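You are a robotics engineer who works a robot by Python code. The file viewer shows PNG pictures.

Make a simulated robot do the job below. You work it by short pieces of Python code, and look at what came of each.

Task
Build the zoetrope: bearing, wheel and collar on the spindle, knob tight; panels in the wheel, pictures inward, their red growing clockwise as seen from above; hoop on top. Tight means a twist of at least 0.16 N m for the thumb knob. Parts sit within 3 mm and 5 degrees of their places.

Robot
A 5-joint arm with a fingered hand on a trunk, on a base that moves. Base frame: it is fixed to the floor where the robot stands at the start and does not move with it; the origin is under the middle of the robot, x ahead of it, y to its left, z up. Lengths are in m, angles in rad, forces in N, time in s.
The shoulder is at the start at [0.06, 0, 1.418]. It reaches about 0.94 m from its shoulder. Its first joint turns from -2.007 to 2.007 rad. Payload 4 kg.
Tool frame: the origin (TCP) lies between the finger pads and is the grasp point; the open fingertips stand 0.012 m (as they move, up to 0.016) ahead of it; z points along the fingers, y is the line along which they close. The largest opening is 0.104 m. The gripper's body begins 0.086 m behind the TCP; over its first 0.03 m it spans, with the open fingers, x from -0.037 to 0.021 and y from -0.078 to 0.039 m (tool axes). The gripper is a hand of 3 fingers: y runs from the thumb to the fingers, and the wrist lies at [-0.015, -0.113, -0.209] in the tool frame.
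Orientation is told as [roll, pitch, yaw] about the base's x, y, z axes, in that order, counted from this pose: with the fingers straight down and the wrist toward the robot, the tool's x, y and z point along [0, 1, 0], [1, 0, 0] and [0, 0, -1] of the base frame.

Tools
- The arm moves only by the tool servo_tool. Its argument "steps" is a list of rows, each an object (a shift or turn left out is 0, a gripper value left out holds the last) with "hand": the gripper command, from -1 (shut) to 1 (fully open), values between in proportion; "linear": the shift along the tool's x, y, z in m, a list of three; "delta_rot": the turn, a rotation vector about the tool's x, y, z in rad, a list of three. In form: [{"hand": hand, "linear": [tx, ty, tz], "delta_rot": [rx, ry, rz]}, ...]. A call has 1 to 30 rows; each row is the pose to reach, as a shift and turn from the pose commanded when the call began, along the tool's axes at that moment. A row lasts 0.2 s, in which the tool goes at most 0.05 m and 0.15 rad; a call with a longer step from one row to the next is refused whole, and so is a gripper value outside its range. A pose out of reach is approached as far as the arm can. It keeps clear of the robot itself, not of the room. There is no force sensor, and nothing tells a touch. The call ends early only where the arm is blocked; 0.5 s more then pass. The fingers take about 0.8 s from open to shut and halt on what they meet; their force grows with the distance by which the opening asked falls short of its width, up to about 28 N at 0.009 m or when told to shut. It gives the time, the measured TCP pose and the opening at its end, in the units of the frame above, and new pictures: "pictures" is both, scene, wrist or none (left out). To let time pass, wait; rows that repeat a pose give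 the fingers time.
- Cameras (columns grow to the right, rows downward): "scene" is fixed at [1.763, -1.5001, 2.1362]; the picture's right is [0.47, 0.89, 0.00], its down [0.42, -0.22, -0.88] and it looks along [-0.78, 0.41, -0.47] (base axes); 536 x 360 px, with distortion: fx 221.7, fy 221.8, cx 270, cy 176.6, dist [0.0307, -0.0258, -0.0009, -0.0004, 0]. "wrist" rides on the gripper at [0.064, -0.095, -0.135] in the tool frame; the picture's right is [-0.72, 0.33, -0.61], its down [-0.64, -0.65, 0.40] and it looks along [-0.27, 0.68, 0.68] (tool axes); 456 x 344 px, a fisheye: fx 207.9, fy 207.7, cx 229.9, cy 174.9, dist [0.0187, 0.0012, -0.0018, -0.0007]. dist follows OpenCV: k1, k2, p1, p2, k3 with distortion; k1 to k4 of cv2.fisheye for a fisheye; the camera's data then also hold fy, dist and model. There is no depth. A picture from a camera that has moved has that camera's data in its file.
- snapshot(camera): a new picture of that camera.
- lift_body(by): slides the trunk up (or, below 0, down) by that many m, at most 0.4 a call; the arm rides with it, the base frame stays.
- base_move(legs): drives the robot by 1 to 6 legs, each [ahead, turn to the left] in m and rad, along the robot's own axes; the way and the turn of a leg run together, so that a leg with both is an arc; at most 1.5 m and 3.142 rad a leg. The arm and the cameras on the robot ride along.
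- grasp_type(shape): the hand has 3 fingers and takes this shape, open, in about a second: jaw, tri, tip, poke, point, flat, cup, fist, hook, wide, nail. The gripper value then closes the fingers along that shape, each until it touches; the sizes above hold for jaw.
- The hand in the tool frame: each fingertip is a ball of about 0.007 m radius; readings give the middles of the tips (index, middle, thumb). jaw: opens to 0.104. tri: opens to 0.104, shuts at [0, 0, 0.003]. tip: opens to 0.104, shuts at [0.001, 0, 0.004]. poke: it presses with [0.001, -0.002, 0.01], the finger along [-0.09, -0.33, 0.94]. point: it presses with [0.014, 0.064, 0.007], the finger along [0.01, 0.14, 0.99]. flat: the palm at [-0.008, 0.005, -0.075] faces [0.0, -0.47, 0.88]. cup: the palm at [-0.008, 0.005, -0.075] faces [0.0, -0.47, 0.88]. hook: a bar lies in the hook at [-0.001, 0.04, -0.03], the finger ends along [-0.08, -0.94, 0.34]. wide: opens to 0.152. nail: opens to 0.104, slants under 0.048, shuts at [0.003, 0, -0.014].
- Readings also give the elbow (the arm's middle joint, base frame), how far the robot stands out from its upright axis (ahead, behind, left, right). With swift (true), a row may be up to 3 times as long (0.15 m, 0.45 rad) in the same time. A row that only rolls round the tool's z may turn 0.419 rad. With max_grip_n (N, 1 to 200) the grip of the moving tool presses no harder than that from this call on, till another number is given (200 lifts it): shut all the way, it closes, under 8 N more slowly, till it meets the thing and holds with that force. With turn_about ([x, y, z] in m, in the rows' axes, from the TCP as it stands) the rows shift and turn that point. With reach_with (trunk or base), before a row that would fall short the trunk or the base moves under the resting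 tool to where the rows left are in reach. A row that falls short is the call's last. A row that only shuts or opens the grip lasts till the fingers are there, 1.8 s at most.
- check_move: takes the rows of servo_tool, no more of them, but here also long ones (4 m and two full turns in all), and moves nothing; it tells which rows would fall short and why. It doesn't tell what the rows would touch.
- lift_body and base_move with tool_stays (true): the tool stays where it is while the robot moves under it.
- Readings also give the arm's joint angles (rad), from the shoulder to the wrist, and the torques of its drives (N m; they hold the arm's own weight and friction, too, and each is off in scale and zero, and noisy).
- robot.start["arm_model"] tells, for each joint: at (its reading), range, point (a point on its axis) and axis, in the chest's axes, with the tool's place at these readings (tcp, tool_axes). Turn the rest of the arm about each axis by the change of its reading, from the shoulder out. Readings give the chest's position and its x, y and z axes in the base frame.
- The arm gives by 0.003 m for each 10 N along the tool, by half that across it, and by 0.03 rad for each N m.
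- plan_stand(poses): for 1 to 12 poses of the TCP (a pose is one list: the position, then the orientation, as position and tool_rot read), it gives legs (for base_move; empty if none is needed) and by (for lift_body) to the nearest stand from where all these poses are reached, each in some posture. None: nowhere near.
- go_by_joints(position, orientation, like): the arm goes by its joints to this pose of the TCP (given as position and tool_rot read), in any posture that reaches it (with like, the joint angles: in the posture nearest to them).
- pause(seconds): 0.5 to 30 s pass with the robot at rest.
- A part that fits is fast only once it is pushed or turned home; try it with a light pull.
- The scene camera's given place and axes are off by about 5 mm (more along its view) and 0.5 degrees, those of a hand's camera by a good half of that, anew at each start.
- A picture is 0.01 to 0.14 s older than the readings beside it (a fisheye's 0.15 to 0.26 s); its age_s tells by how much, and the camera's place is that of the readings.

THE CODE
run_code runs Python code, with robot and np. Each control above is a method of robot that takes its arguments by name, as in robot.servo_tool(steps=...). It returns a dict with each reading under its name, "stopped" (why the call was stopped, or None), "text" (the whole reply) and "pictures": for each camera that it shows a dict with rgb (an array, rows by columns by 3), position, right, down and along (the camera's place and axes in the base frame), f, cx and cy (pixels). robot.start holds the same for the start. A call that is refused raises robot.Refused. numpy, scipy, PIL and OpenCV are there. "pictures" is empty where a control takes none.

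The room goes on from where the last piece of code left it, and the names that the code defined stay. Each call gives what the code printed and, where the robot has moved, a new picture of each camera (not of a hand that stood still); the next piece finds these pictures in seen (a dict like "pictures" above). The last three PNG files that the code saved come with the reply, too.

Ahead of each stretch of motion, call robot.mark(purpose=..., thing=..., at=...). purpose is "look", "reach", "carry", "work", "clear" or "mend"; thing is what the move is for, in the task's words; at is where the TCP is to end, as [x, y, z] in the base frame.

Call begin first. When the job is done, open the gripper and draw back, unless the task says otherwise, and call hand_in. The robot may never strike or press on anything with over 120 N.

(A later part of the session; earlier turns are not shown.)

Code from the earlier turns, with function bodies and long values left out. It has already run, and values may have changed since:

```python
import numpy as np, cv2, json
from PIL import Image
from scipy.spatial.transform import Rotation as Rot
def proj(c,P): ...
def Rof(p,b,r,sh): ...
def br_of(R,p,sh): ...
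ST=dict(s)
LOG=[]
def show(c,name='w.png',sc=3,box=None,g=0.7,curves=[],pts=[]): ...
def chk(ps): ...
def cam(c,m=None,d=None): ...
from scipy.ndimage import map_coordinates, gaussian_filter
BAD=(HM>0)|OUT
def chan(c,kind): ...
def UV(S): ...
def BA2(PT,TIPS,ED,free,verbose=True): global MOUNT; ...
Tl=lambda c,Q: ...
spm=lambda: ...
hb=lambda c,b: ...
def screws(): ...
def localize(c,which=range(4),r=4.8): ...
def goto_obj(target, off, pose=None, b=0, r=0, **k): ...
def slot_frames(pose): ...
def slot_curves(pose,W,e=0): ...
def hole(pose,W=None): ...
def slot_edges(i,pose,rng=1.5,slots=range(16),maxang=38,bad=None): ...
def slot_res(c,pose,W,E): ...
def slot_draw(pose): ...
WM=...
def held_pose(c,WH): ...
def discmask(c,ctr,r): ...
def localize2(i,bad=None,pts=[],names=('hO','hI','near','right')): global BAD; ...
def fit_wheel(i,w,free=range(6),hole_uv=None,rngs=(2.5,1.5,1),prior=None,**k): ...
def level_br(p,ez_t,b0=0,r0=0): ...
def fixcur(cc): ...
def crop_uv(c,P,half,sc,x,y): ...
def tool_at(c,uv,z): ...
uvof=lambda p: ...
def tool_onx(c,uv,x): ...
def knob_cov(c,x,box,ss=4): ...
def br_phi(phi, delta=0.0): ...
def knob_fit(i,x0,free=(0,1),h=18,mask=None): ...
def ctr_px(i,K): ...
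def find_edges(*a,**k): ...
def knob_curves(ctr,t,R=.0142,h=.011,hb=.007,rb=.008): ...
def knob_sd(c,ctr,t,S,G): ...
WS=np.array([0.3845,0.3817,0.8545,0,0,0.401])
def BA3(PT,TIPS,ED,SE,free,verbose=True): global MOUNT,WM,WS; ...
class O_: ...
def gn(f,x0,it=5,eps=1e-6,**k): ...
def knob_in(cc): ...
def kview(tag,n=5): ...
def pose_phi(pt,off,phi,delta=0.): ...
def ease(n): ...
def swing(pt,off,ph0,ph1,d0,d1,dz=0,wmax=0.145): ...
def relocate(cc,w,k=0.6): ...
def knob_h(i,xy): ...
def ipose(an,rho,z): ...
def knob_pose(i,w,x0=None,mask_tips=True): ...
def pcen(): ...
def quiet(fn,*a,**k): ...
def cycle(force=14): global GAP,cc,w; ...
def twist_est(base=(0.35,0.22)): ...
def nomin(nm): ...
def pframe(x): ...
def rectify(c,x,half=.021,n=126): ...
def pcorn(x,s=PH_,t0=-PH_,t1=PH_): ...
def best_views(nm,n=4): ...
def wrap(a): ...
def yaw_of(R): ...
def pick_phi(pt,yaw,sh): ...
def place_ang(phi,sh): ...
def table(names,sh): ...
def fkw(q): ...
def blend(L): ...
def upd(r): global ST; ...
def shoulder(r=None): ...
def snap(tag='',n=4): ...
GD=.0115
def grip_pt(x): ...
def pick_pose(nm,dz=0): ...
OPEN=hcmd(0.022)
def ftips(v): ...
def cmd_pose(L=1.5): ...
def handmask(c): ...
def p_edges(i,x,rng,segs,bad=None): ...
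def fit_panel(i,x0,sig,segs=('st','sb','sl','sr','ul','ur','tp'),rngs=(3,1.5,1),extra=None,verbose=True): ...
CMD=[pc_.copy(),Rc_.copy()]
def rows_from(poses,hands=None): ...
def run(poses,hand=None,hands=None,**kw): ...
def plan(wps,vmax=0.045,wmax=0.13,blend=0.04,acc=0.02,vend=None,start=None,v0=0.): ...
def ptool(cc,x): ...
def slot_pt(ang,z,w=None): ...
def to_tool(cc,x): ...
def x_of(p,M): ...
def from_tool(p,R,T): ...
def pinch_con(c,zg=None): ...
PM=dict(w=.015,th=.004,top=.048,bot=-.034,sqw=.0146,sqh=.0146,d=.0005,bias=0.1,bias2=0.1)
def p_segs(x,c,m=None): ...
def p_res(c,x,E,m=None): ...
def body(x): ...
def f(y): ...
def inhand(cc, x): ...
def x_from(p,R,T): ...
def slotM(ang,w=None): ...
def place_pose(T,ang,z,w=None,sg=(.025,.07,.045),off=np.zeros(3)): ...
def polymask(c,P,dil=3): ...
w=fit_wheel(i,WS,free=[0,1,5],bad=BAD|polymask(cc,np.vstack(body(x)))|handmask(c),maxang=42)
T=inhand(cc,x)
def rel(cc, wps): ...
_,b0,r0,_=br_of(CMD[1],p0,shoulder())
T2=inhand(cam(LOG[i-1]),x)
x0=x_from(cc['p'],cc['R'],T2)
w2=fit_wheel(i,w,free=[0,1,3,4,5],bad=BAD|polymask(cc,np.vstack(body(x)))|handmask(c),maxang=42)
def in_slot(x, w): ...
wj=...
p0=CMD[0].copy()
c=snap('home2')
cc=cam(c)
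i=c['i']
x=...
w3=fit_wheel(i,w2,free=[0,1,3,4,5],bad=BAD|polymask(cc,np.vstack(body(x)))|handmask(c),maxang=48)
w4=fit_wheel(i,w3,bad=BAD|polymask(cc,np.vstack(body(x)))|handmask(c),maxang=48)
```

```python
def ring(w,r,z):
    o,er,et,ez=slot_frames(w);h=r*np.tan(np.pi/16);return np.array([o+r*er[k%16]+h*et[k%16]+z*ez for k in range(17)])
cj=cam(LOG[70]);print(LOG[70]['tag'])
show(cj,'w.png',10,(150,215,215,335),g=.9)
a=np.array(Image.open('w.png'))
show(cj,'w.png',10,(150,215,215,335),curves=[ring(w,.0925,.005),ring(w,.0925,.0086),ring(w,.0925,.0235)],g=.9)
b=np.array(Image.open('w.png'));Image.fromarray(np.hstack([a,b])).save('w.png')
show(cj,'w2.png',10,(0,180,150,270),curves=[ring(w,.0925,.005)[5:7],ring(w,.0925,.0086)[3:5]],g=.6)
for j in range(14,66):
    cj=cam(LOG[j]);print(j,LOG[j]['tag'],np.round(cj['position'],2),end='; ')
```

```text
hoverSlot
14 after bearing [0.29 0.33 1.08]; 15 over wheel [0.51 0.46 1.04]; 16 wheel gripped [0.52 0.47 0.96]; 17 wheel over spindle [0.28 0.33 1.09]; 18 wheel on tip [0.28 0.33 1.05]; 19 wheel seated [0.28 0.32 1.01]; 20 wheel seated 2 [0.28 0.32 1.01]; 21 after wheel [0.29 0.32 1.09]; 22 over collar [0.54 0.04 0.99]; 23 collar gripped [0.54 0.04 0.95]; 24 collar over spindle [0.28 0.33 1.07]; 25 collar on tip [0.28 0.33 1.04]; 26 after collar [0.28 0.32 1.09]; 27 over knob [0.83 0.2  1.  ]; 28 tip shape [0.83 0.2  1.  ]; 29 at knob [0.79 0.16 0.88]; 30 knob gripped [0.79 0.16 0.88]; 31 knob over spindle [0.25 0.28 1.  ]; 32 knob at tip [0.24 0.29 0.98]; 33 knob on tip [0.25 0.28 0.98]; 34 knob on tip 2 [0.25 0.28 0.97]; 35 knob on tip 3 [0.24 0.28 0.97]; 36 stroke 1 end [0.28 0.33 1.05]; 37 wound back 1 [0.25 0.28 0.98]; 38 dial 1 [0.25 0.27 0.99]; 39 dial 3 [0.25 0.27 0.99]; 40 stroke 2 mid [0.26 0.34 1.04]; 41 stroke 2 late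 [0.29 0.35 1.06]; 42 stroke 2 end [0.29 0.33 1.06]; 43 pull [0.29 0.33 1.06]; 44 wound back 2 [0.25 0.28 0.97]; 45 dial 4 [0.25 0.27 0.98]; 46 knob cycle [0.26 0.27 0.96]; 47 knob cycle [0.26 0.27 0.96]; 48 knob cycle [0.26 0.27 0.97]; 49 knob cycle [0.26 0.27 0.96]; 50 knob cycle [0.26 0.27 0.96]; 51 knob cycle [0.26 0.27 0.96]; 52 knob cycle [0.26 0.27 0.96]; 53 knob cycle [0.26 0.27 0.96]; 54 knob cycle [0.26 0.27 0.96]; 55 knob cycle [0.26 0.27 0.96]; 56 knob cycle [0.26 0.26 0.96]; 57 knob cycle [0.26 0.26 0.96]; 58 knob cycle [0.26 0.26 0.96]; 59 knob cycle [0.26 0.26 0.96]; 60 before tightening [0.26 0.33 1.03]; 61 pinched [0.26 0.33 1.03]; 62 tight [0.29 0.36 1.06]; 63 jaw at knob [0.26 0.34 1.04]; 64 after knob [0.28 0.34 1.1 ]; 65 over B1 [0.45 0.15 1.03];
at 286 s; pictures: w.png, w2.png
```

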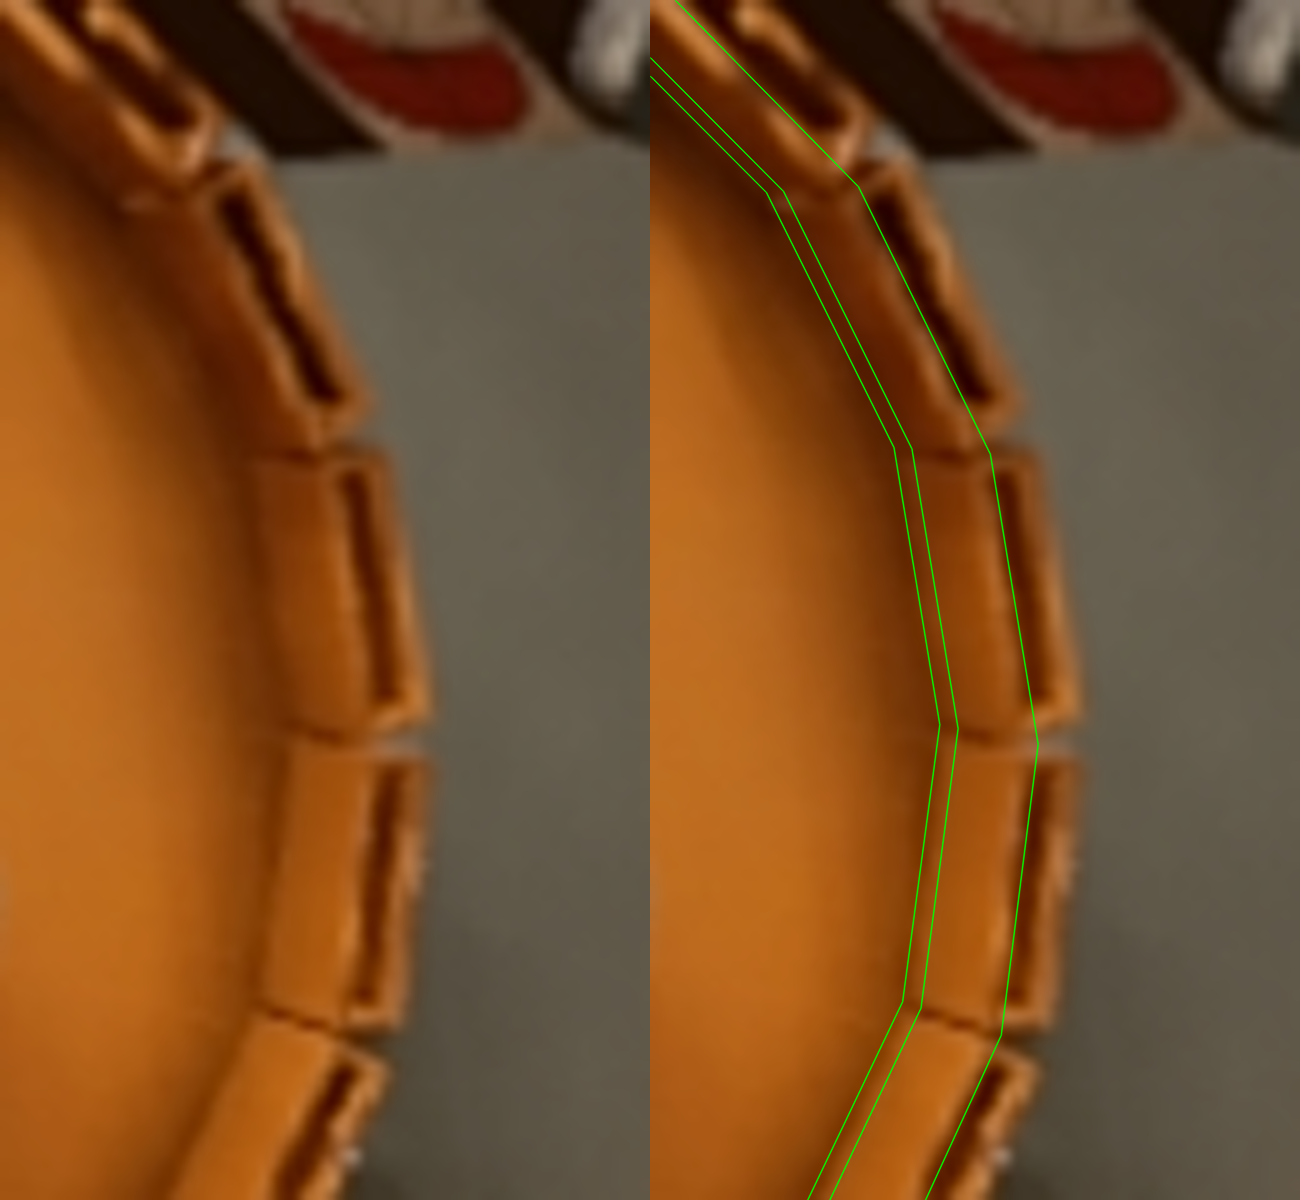

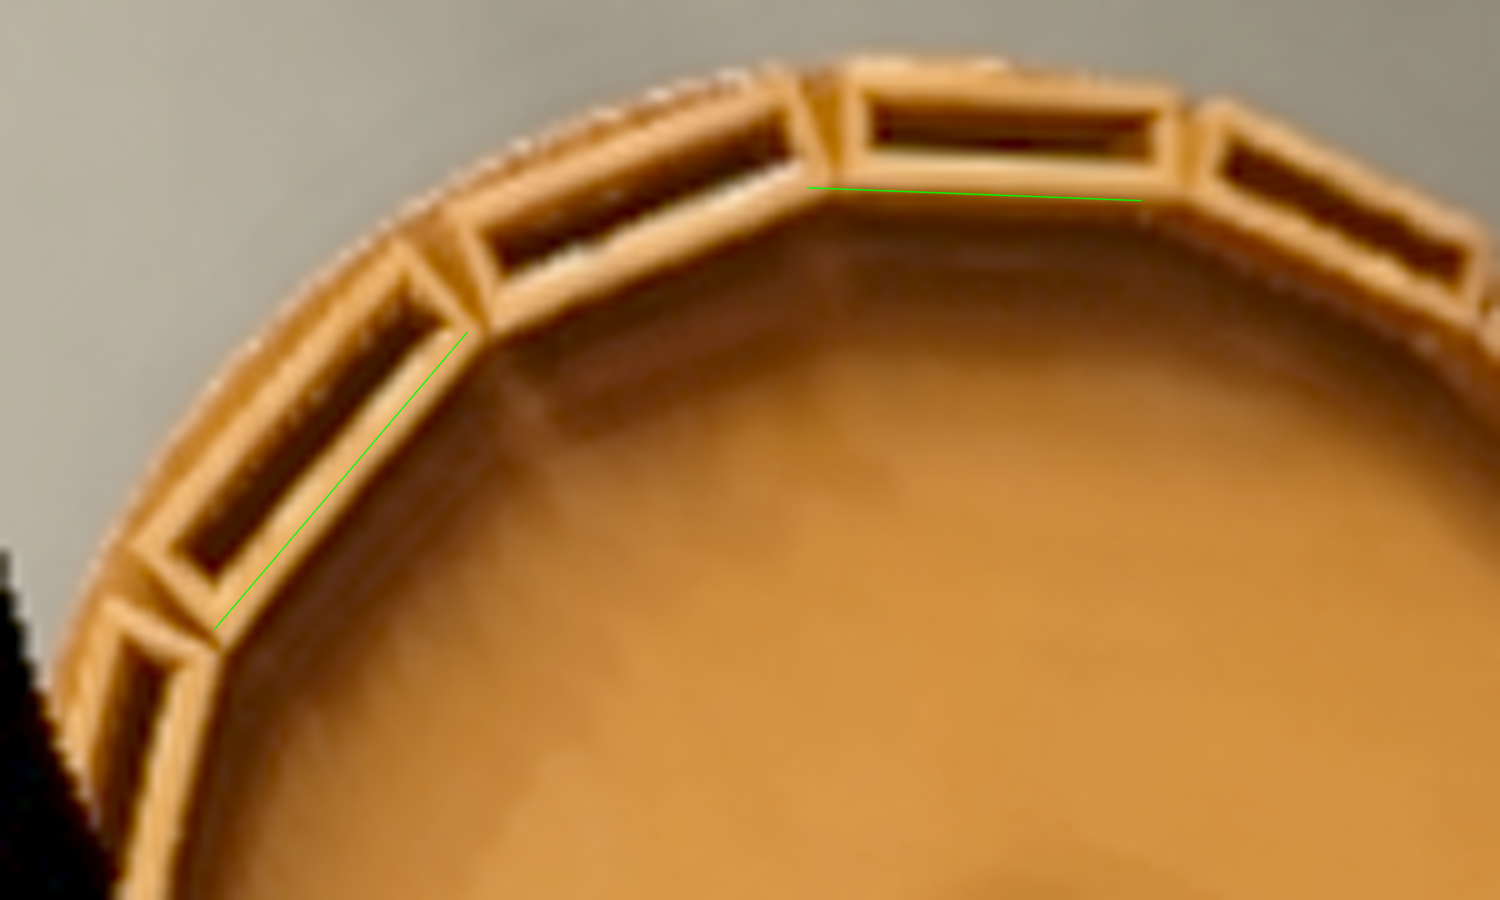

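```python
cj=cam(LOG[50]);wj=fit_wheel(50,WS,free=[0,1,5],maxang=70)
u=proj(cj,ring(wj,.091,.008));print(np.round(u))
show(cj,'w.png',3,curves=[ring(wj,.091,.008)],g=.7)
cj2=cam(LOG[20]);wj2=fit_wheel(20,WS,free=[0,1,5],maxang=50);show(cj2,'w2.png',3,curves=[ring(wj2,.091,.008)],g=.7)
```

```text
wheel [0.3844 0.3831 0.8527 0.0022 0.0025 0.4018] 226 0.37
[[201. 214.]
 [211. 189.]
 [216. 164.]
 [217. 139.]
 [213. 116.]
 [201.  98.]
 [178.  91.]
 [146. 102.]
 [109. 141.]
 [ 88. 197.]
 [ 91. 246.]
 [109. 272.]
 [132. 279.]
 [153. 272.]
 [172. 257.]
 [188. 237.]
 [201. 214.]]
wheel [0.3848 0.3809 0.8527 0.0022 0.0025 0.4013] 257 0.33
at 286 s; pictures: w.png, w2.png
```

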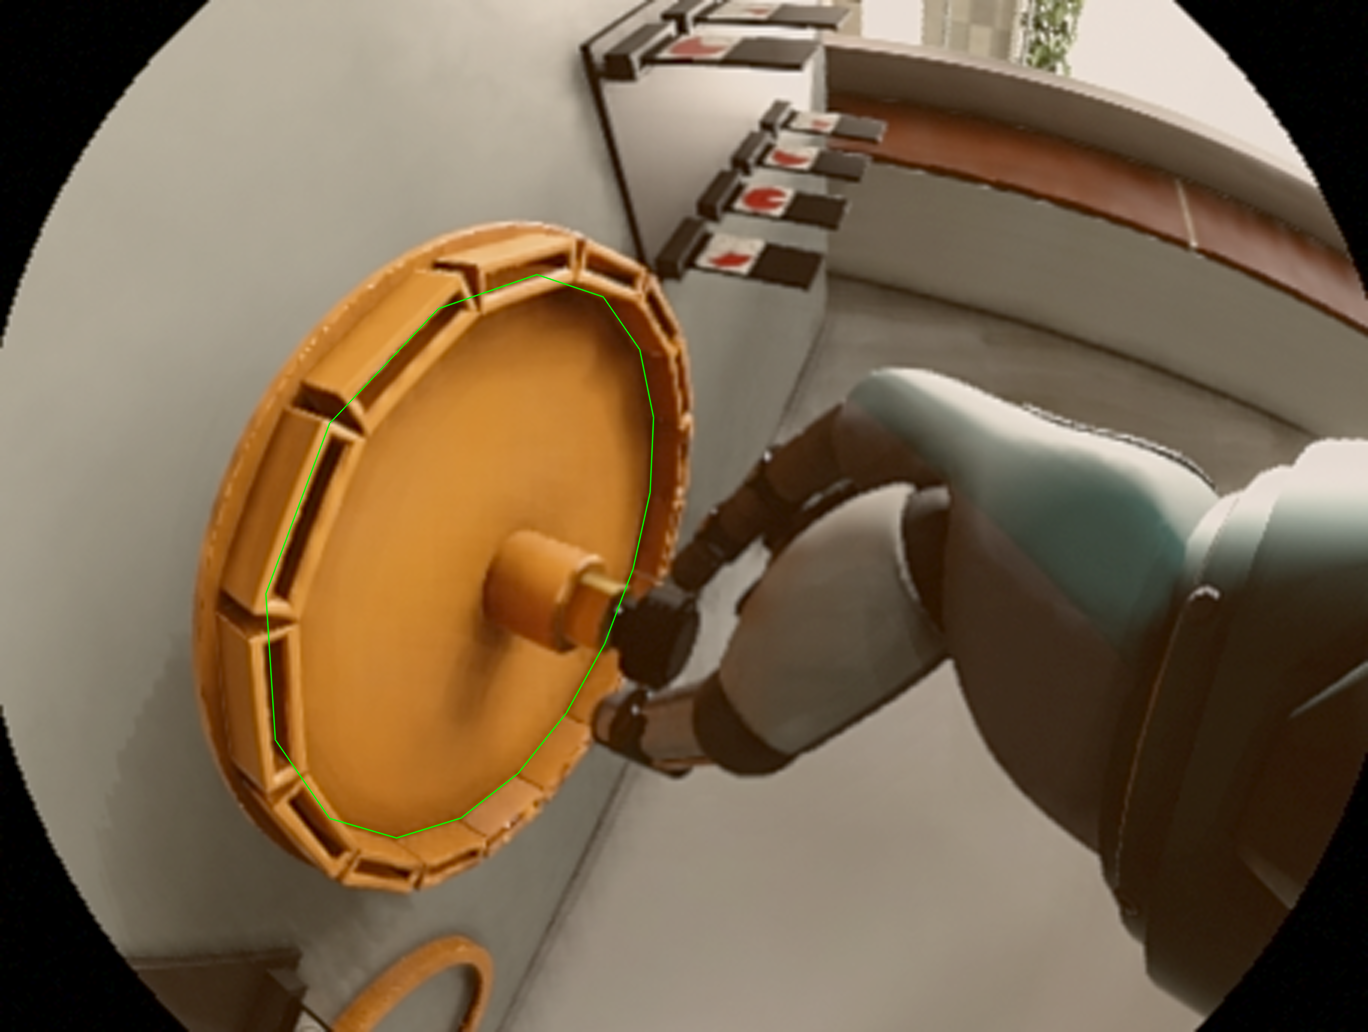

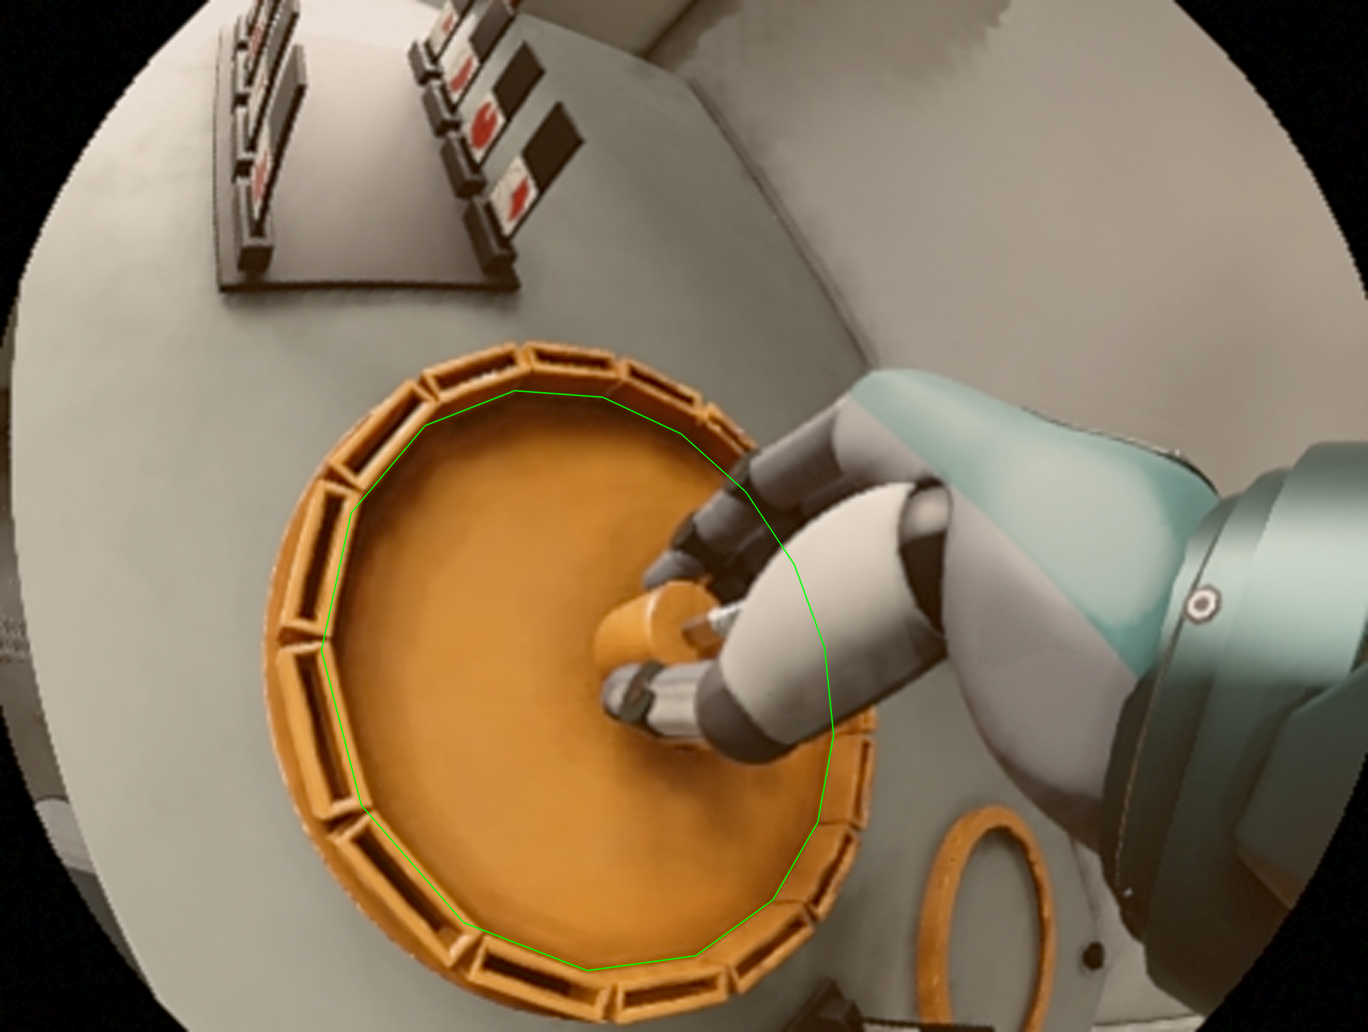

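```python
wj=fit_wheel(50,wj,maxang=70)
show(cj,'w.png',10,(55,165,205,305),g=.7);a=np.array(Image.open('w.png'))
show(cj,'w2.png',10,(55,165,205,305),curves=[ring(wj,.091,.008),ring(wj,.091,.005),ring(wj,.103,.008),ring(wj,.103,.005)],g=.7)
```

```text
wheel [ 0.3842  0.383   0.853  -0.0005  0.0019  0.3993] 233 0.35
at 286 s; pictures: w.png, w2.png
```

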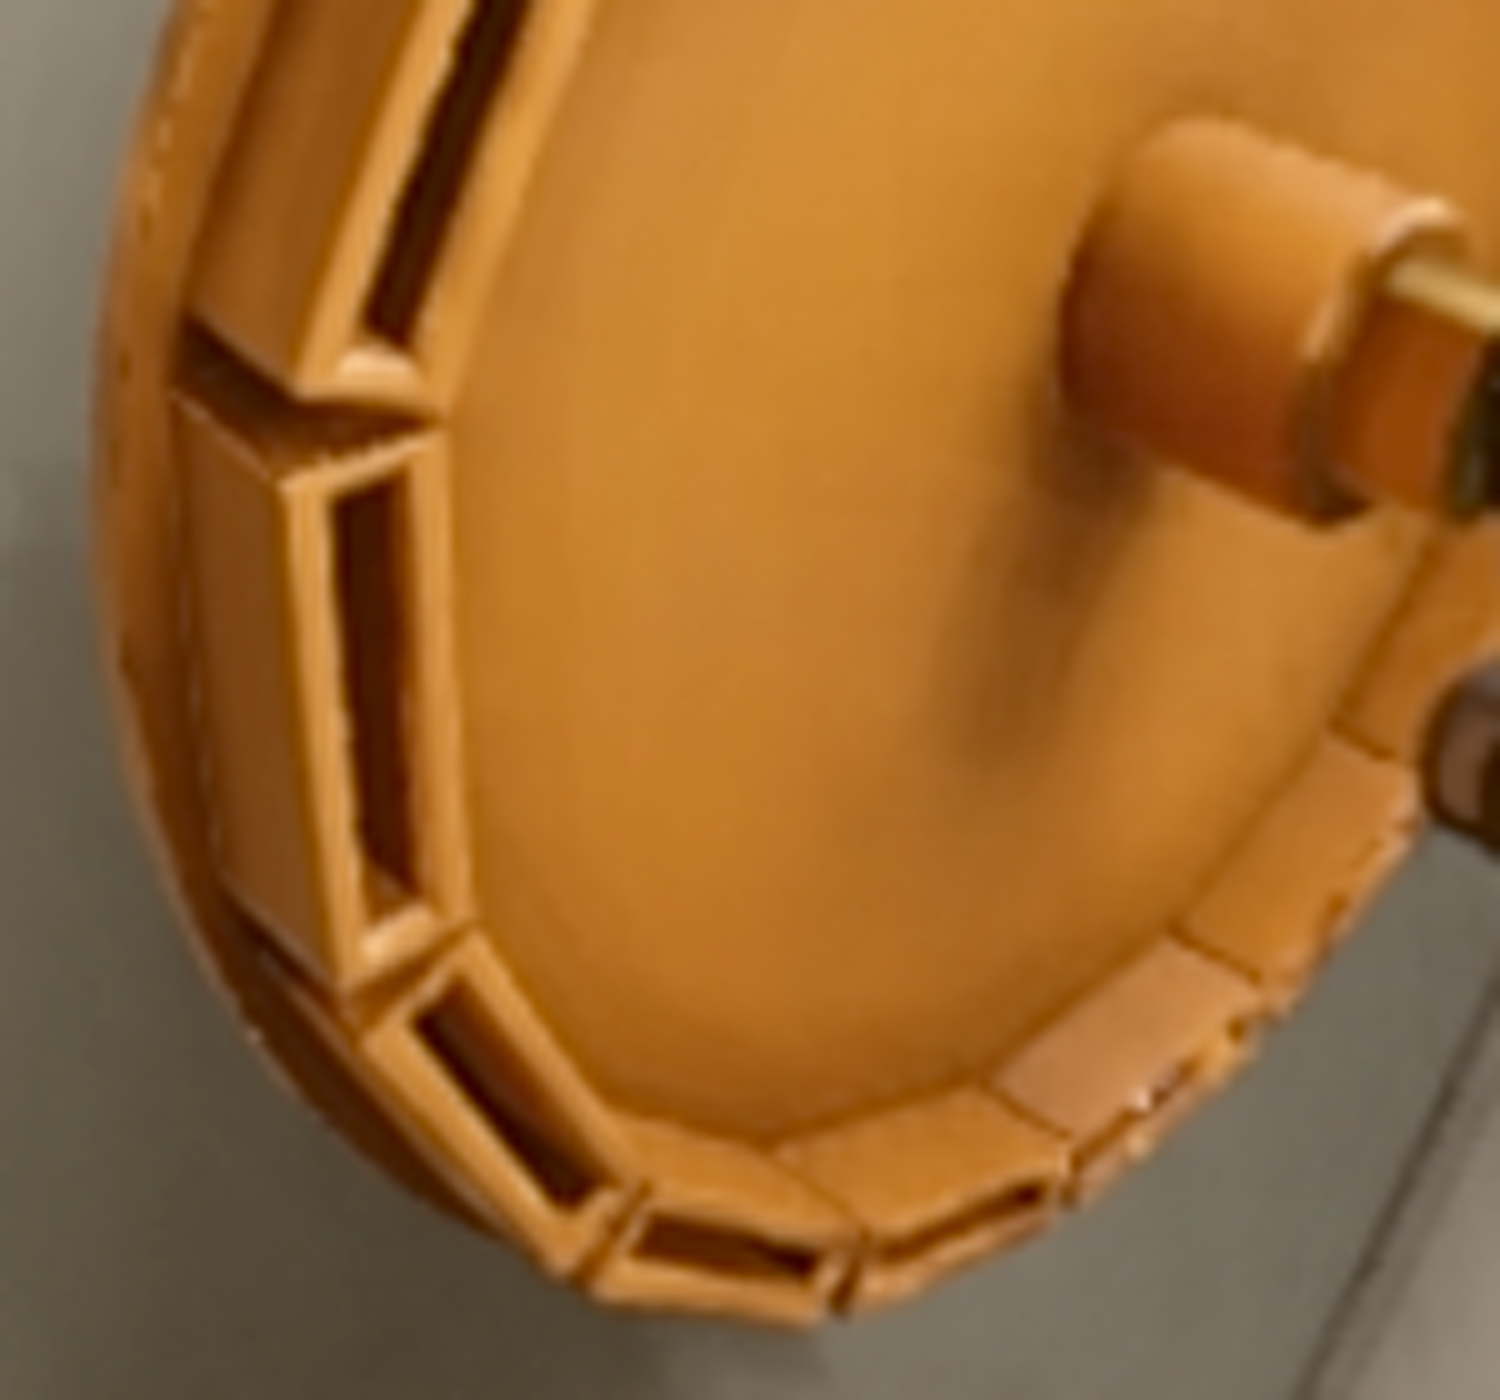

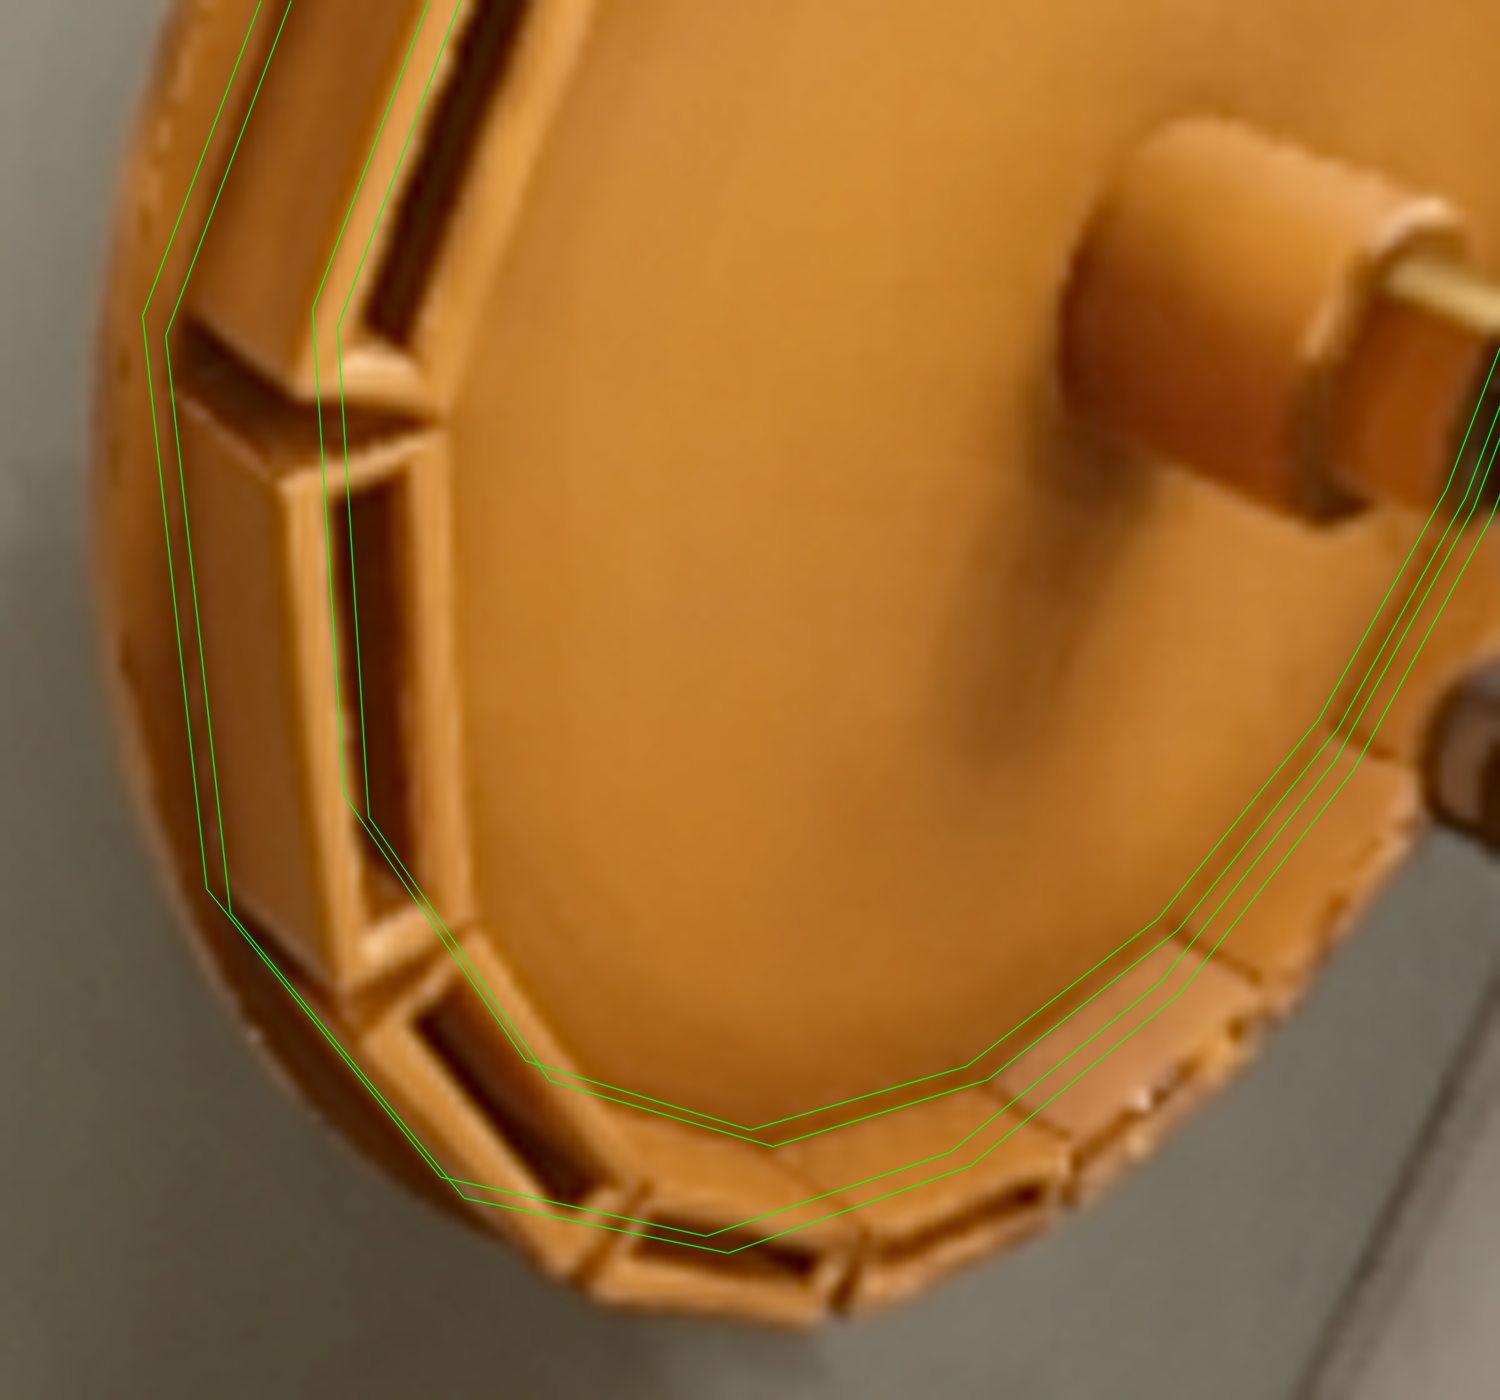

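```python
ZF=WS[2]+.008;ZTOP=ZF+PM['top']-PM['bot'];print(ZF,ZTOP)
def turn_poses(a0,a1,off,zg,wmax=.11):
    p0,Rr=CMD;sh=shoulder()
    def pose(a):
        pt=slot_pt(a,zg);return pose_phi(pt,off,pick_phi(pt,a,sh))
    Tt=np.linspace(0,1,13);Ps=[pose(a0+(a1-a0)*t) for t in Tt];BR=np.array([np.r_[p,br_of(R,p,sh)[1:3]] for p,R in Ps])
    d0=np.r_[p0,br_of(Rr,p0,sh)[1:3]]-BR[0];L=sum(Rot.from_matrix(Ps[k][1].T@Ps[k+1][1]).magnitude() for k in range(12))
    for n in range(3,40):
        e=ease(n)
        if np.diff(np.r_[0,e]).max()*L<wmax: break
    from scipy.interpolate import CubicSpline
    cs=CubicSpline(Tt,BR);out=[]
    for k,t in enumerate(e):
        d=cs(t)+d0*np.r_[[max(0,1-(k+1)/1.5)]*3,[1-t]*2];out.append((d[:3],Rof(d[:3],d[3],d[4],sh)))
    return out,d0
off=cc['R'].T@(grip_pt(x)-cc['p']);print(off)
a0=.398+np.pi/4;a1=np.radians(29.5)
ps,d0=turn_poses(a0,a1,off,ZTOP-GD-.001);print(len(ps),d0,chk(ps));print(np.round([p for p,R in ps],4))
```

```text
0.8607126779344586 0.9431236725461902
[-0.0013 -0.0014  0.003 ]
9 [-0.0004 -0.0003 -0.0057 -0.0436 -0.0307] True
[[0.4232 0.4721 0.9314]
 [0.4303 0.469  0.9334]
 [0.4383 0.4643 0.9335]
 [0.4459 0.4588 0.9336]
 [0.4529 0.4527 0.9337]
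 [0.4594 0.446  0.9337]
 [0.4651 0.4386 0.9338]
 [0.4688 0.4331 0.9338]
 [0.4702 0.4307 0.9338]]
at 286 s; pictures: scene, wrist
```

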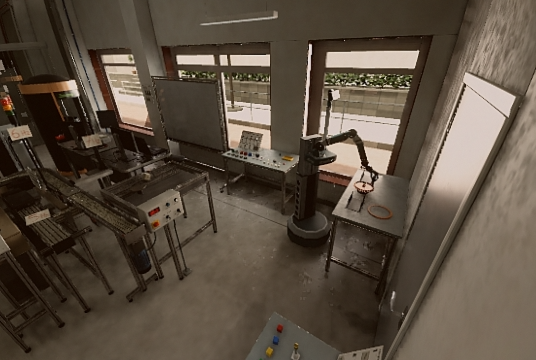

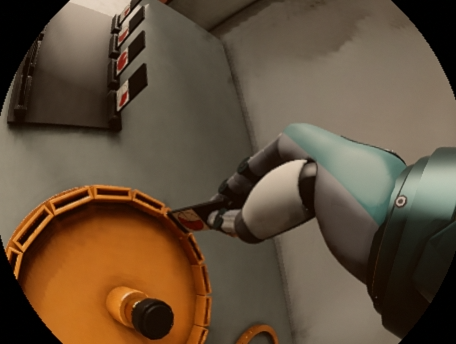

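```python
robot.mark(purpose='work',thing='wheel',at=[float(v) for v in ps[-1][0]])
run(ps,hand=-1,max_grip_n=3);c=snap('turned');cc=cam(c);i=c['i']
def x_slot(ang,w=None):
    w=WS if w is None else w;M=slotM(ang,w);o=np.array(w[:3]);b=o+M[:,1]*WM['Rs']+M[:,2]*.008
    return x_of(b-M[:,1]*(PM['d']+PM['th'])/2-M[:,2]*PM['bot'],M)
x0=x_slot(a1)
x,E=fit_panel(i,x0,np.array([.004,.004,.002,.05,.05,.05]),segs=('st','sb','sl','sr','ul'),rngs=(3,2,1))
w0=WS.copy();w0[5]=a1
w3=fit_wheel(i,w0,free=[0,1,3,4,5],bad=BAD|polymask(cc,np.vstack(body(x)))|handmask(c),maxang=48);print(in_slot(x,w3),np.degrees(w3[5]))
print(ptool(cc,x),x,ST['fingertips'],ST.get('joint torques'))
show(cc,'w.png',3,curves=body(x)+slot_draw(w3));show(cc,'w2.png',9,(130,175,260,270),g=.55)
```

```text
at [0.4707 0.4312 0.9335] err mm [ 0.5  0.5 -0.4] rot err [-0.001  0.     0.   ] grip 0.0006 t 288.4
panel d [-1.6  2.7 -0.5] [ 0.042 -0.003  0.072] {'st': (3, np.float64(-0.02)), 'sb': (9, np.float64(-0.02)), 'sl': (8, np.float64(-0.03)), 'sr': (4, np.float64(0.06)), 'ul': (8, np.float64(0.09))}
wheel [0.3844 0.3816 0.8527 0.0006 0.0176 0.5247] 123 0.43
(array([4.5, 0.1, 8.9]), array([0.01 , 0.066, 0.032])) 30.063397706668848
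(array([-1.1, -2.6,  3. ]), array([ 0.008, -0.101, -0.041])) [ 0.4659  0.4309  0.8943  0.5567 -0.0037  0.0751] [[0.0061, 0.0061, 0.0037], [-0.0109, 0.0074, 0.003], [0.0003, -0.0103, 0.0032]] [0.97, -20.35, 0.12, -5.13, -0.06, -0.54, 0.16]
at 288 s; pictures: scene, wrist, w.png, w2.png
```

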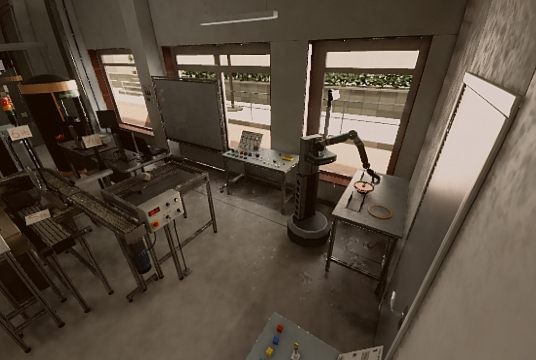

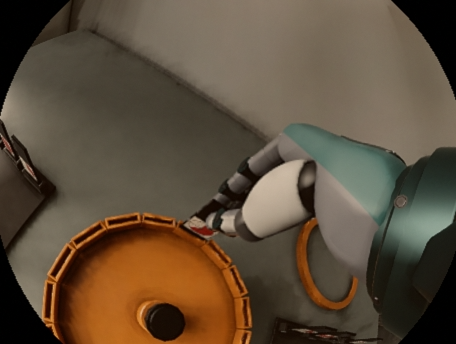

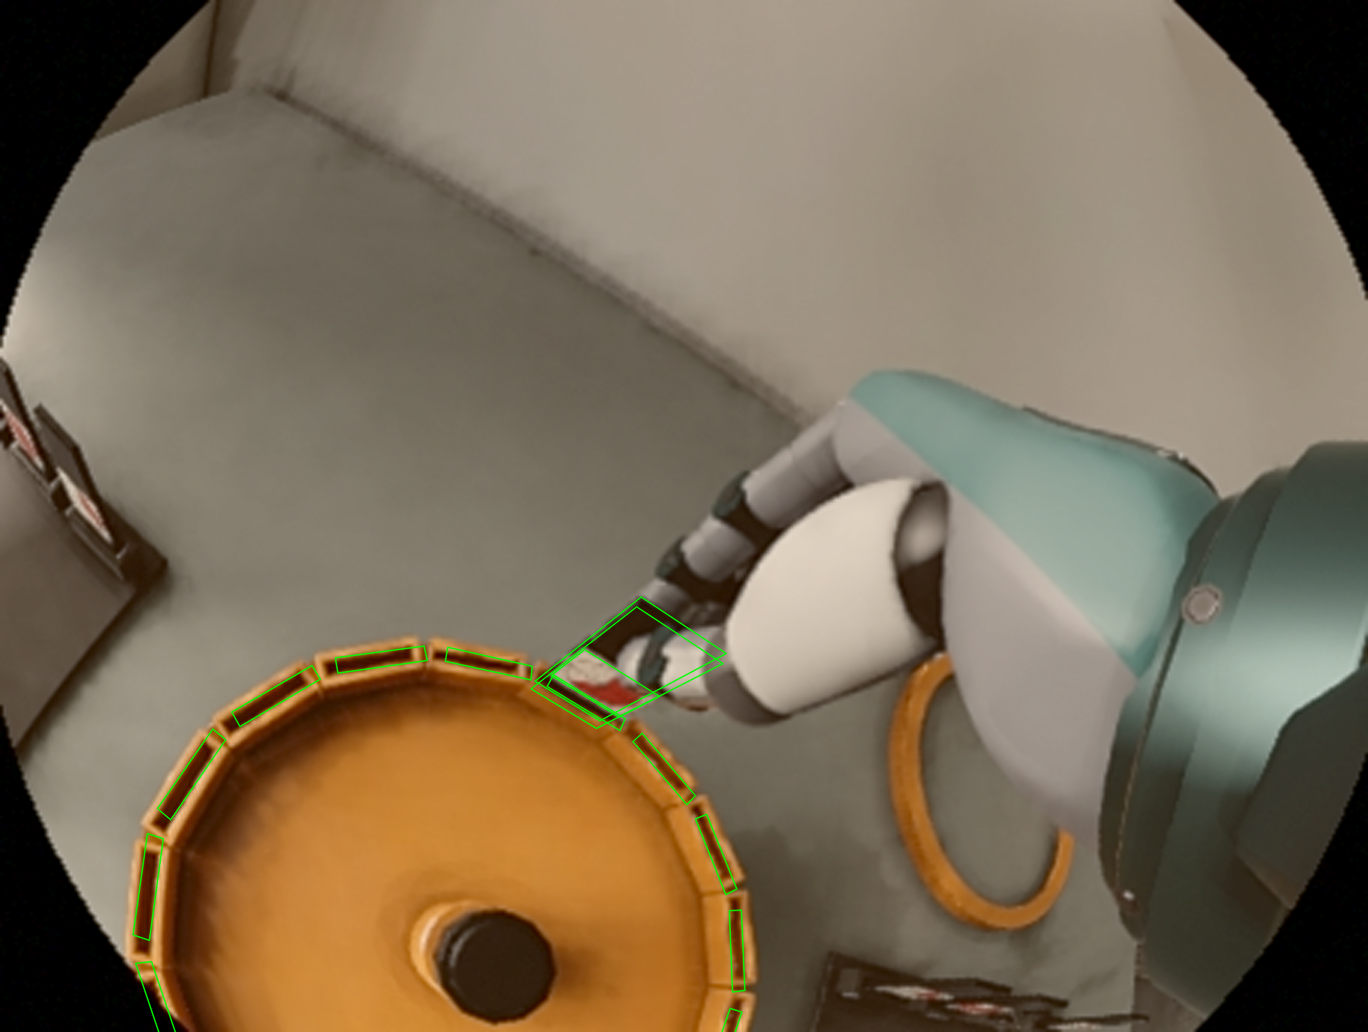

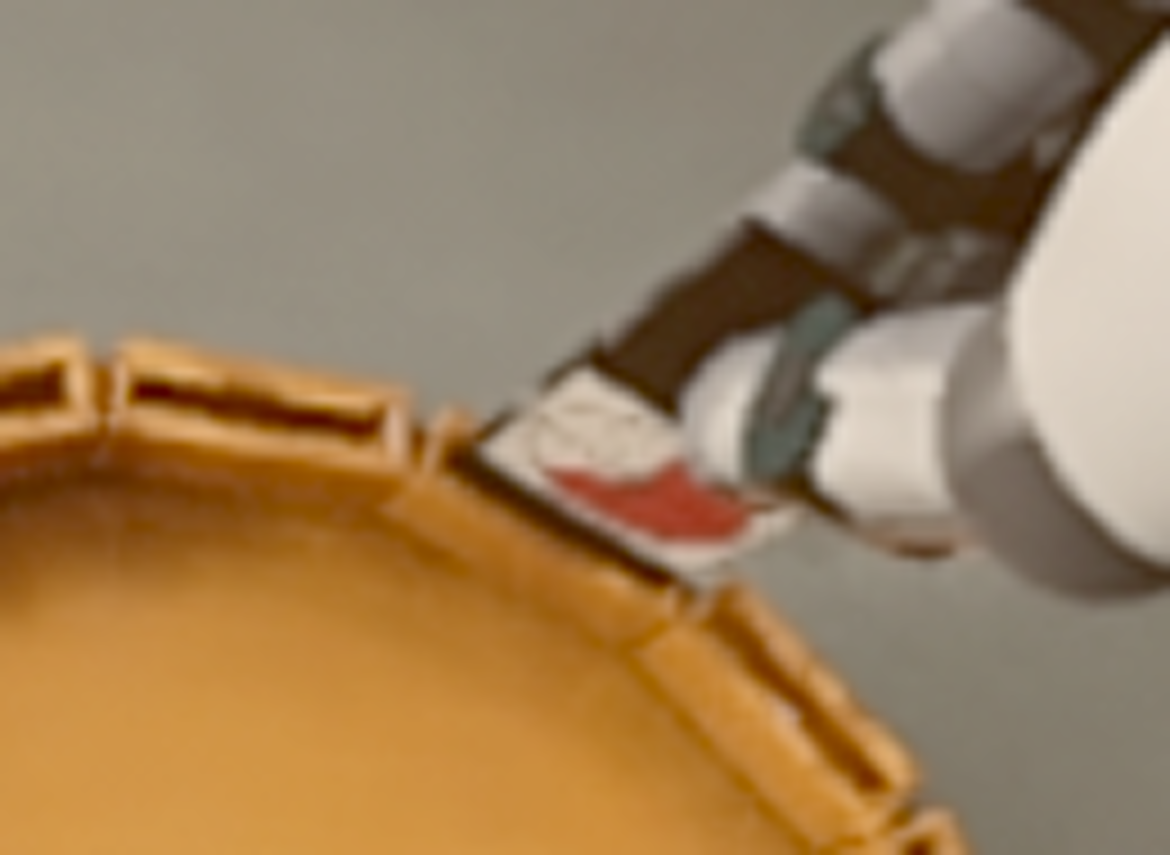

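```python
def wheel_scan(i,w,bad,span=11.25,maxang=55):
    c=cam(LOG[i]);im=np.log(chan(LOG[i],'red')+.004);best=[]
    for da in np.radians(np.arange(-span,span+.01,.25)):
        ww=np.array(w,float);ww[5]+=da;o,er,et,ez=slot_frames(ww);C=o+WM['Rs']*er+WM['zs']*ez
        v=c['position']-C;ok=np.degrees(np.arctan2(abs((v*er).sum(1)),v@ez))<maxang;sc=[]
        for sg in(1,-1):
            A=proj(c,C+sg*(WM['a']+.0018)*et+.001*ez);B=proj(c,C+sg*(WM['a']-.002)*et)
            for k in np.where(ok)[0]:
                q=np.round([A[k],B[k]]).astype(int)
                if (q<0).any() or (q[:,0]>455).any() or (q[:,1]>343).any() or bad[q[:,1],q[:,0]].any(): continue
                sc.append(np.clip(map_coordinates(im,[[A[k,1]],[A[k,0]]],order=1)[0]-map_coordinates(im,[[B[k,1]],[B[k,0]]],order=1)[0],-1.5,1.5))
        best.append((np.sum(sc)/(len(sc)+3),da))
    s_,da=max(best);ww=np.array(w,float);ww[5]+=da;return ww,round(s_,2)
bad=BAD|polymask(cc,np.vstack(body(x)))|handmask(c)
w0,s_=wheel_scan(i,w0,bad);print(np.degrees(w0[5]),s_);w3=fit_wheel(i,w0,free=[0,1,3,4,5],bad=bad,maxang=48);print(in_slot(x,w3),np.degrees(w3[5]))
p0=CMD[0].copy();_,b0,r0,_=br_of(CMD[1],p0,shoulder())
robot.mark(purpose='clear',thing='panel 10',at=[float(v) for v in p0+[0,0,.045]])
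ps=[tuple(CMD)]+plan([(p0+[0,0,.045],b0,r0)],vmax=.025,acc=.012)
run(ps,hand=OPEN);c=snap('released');cc=cam(c);i=c['i']
x,E=fit_panel(i,x_slot(w3[5]),np.array([.004,.004,.002,.05,.05,.05]),rngs=(3,2,1))
bad=BAD|polymask(cc,np.vstack(body(x)))|handmask(c);w0=WS.copy();w0[5]=w3[5]
w0,s_=wheel_scan(i,w0,bad);print(np.degrees(w0[5]),s_);w3=fit_wheel(i,w0,free=[0,1,3,4,5],bad=bad,maxang=48);print(in_slot(x,w3),np.degrees(w3[5]))
show(cc,'w.png',3,curves=body(x)+slot_draw(w3));show(cc,'w2.png',9,(130,175,260,270),g=.55)
```

```text
33.0 1.17
wheel [ 0.3845  0.3816  0.8527 -0.0024  0.0203  0.5732] 164 0.26
(array([-0.2,  0.1,  9.2]), array([ 0.015,  0.066, -0.016])) 32.84123340316577
at [0.471  0.4303 0.9786] err mm [ 0.8 -0.5 -0.3] rot err [-0.003 -0.001  0.001] grip 0.0234 t 290.7
panel d [-0.4 -1.6  1.3] [-0.012 -0.004 -0.004] {'st': (9, np.float64(-0.04)), 'sb': (9, np.float64(-0.0)), 'sl': (8, np.float64(-0.11)), 'sr': (8, np.float64(-0.12)), 'ul': (12, np.float64(0.02)), 'ur': (2, np.float64(0.02)), 'tp': (5, np.float64(0.01))}
32.59123340316577 1.0
wheel [ 0.384   0.3811  0.8527  0.0044 -0.0059  0.5672] 181 0.22
(array([-0.9, -0.2,  8.5]), array([-0.012, -0.001, -0.006])) 32.49763731169248
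at 291 s; pictures: scene, wrist, w.png, w2.png
```

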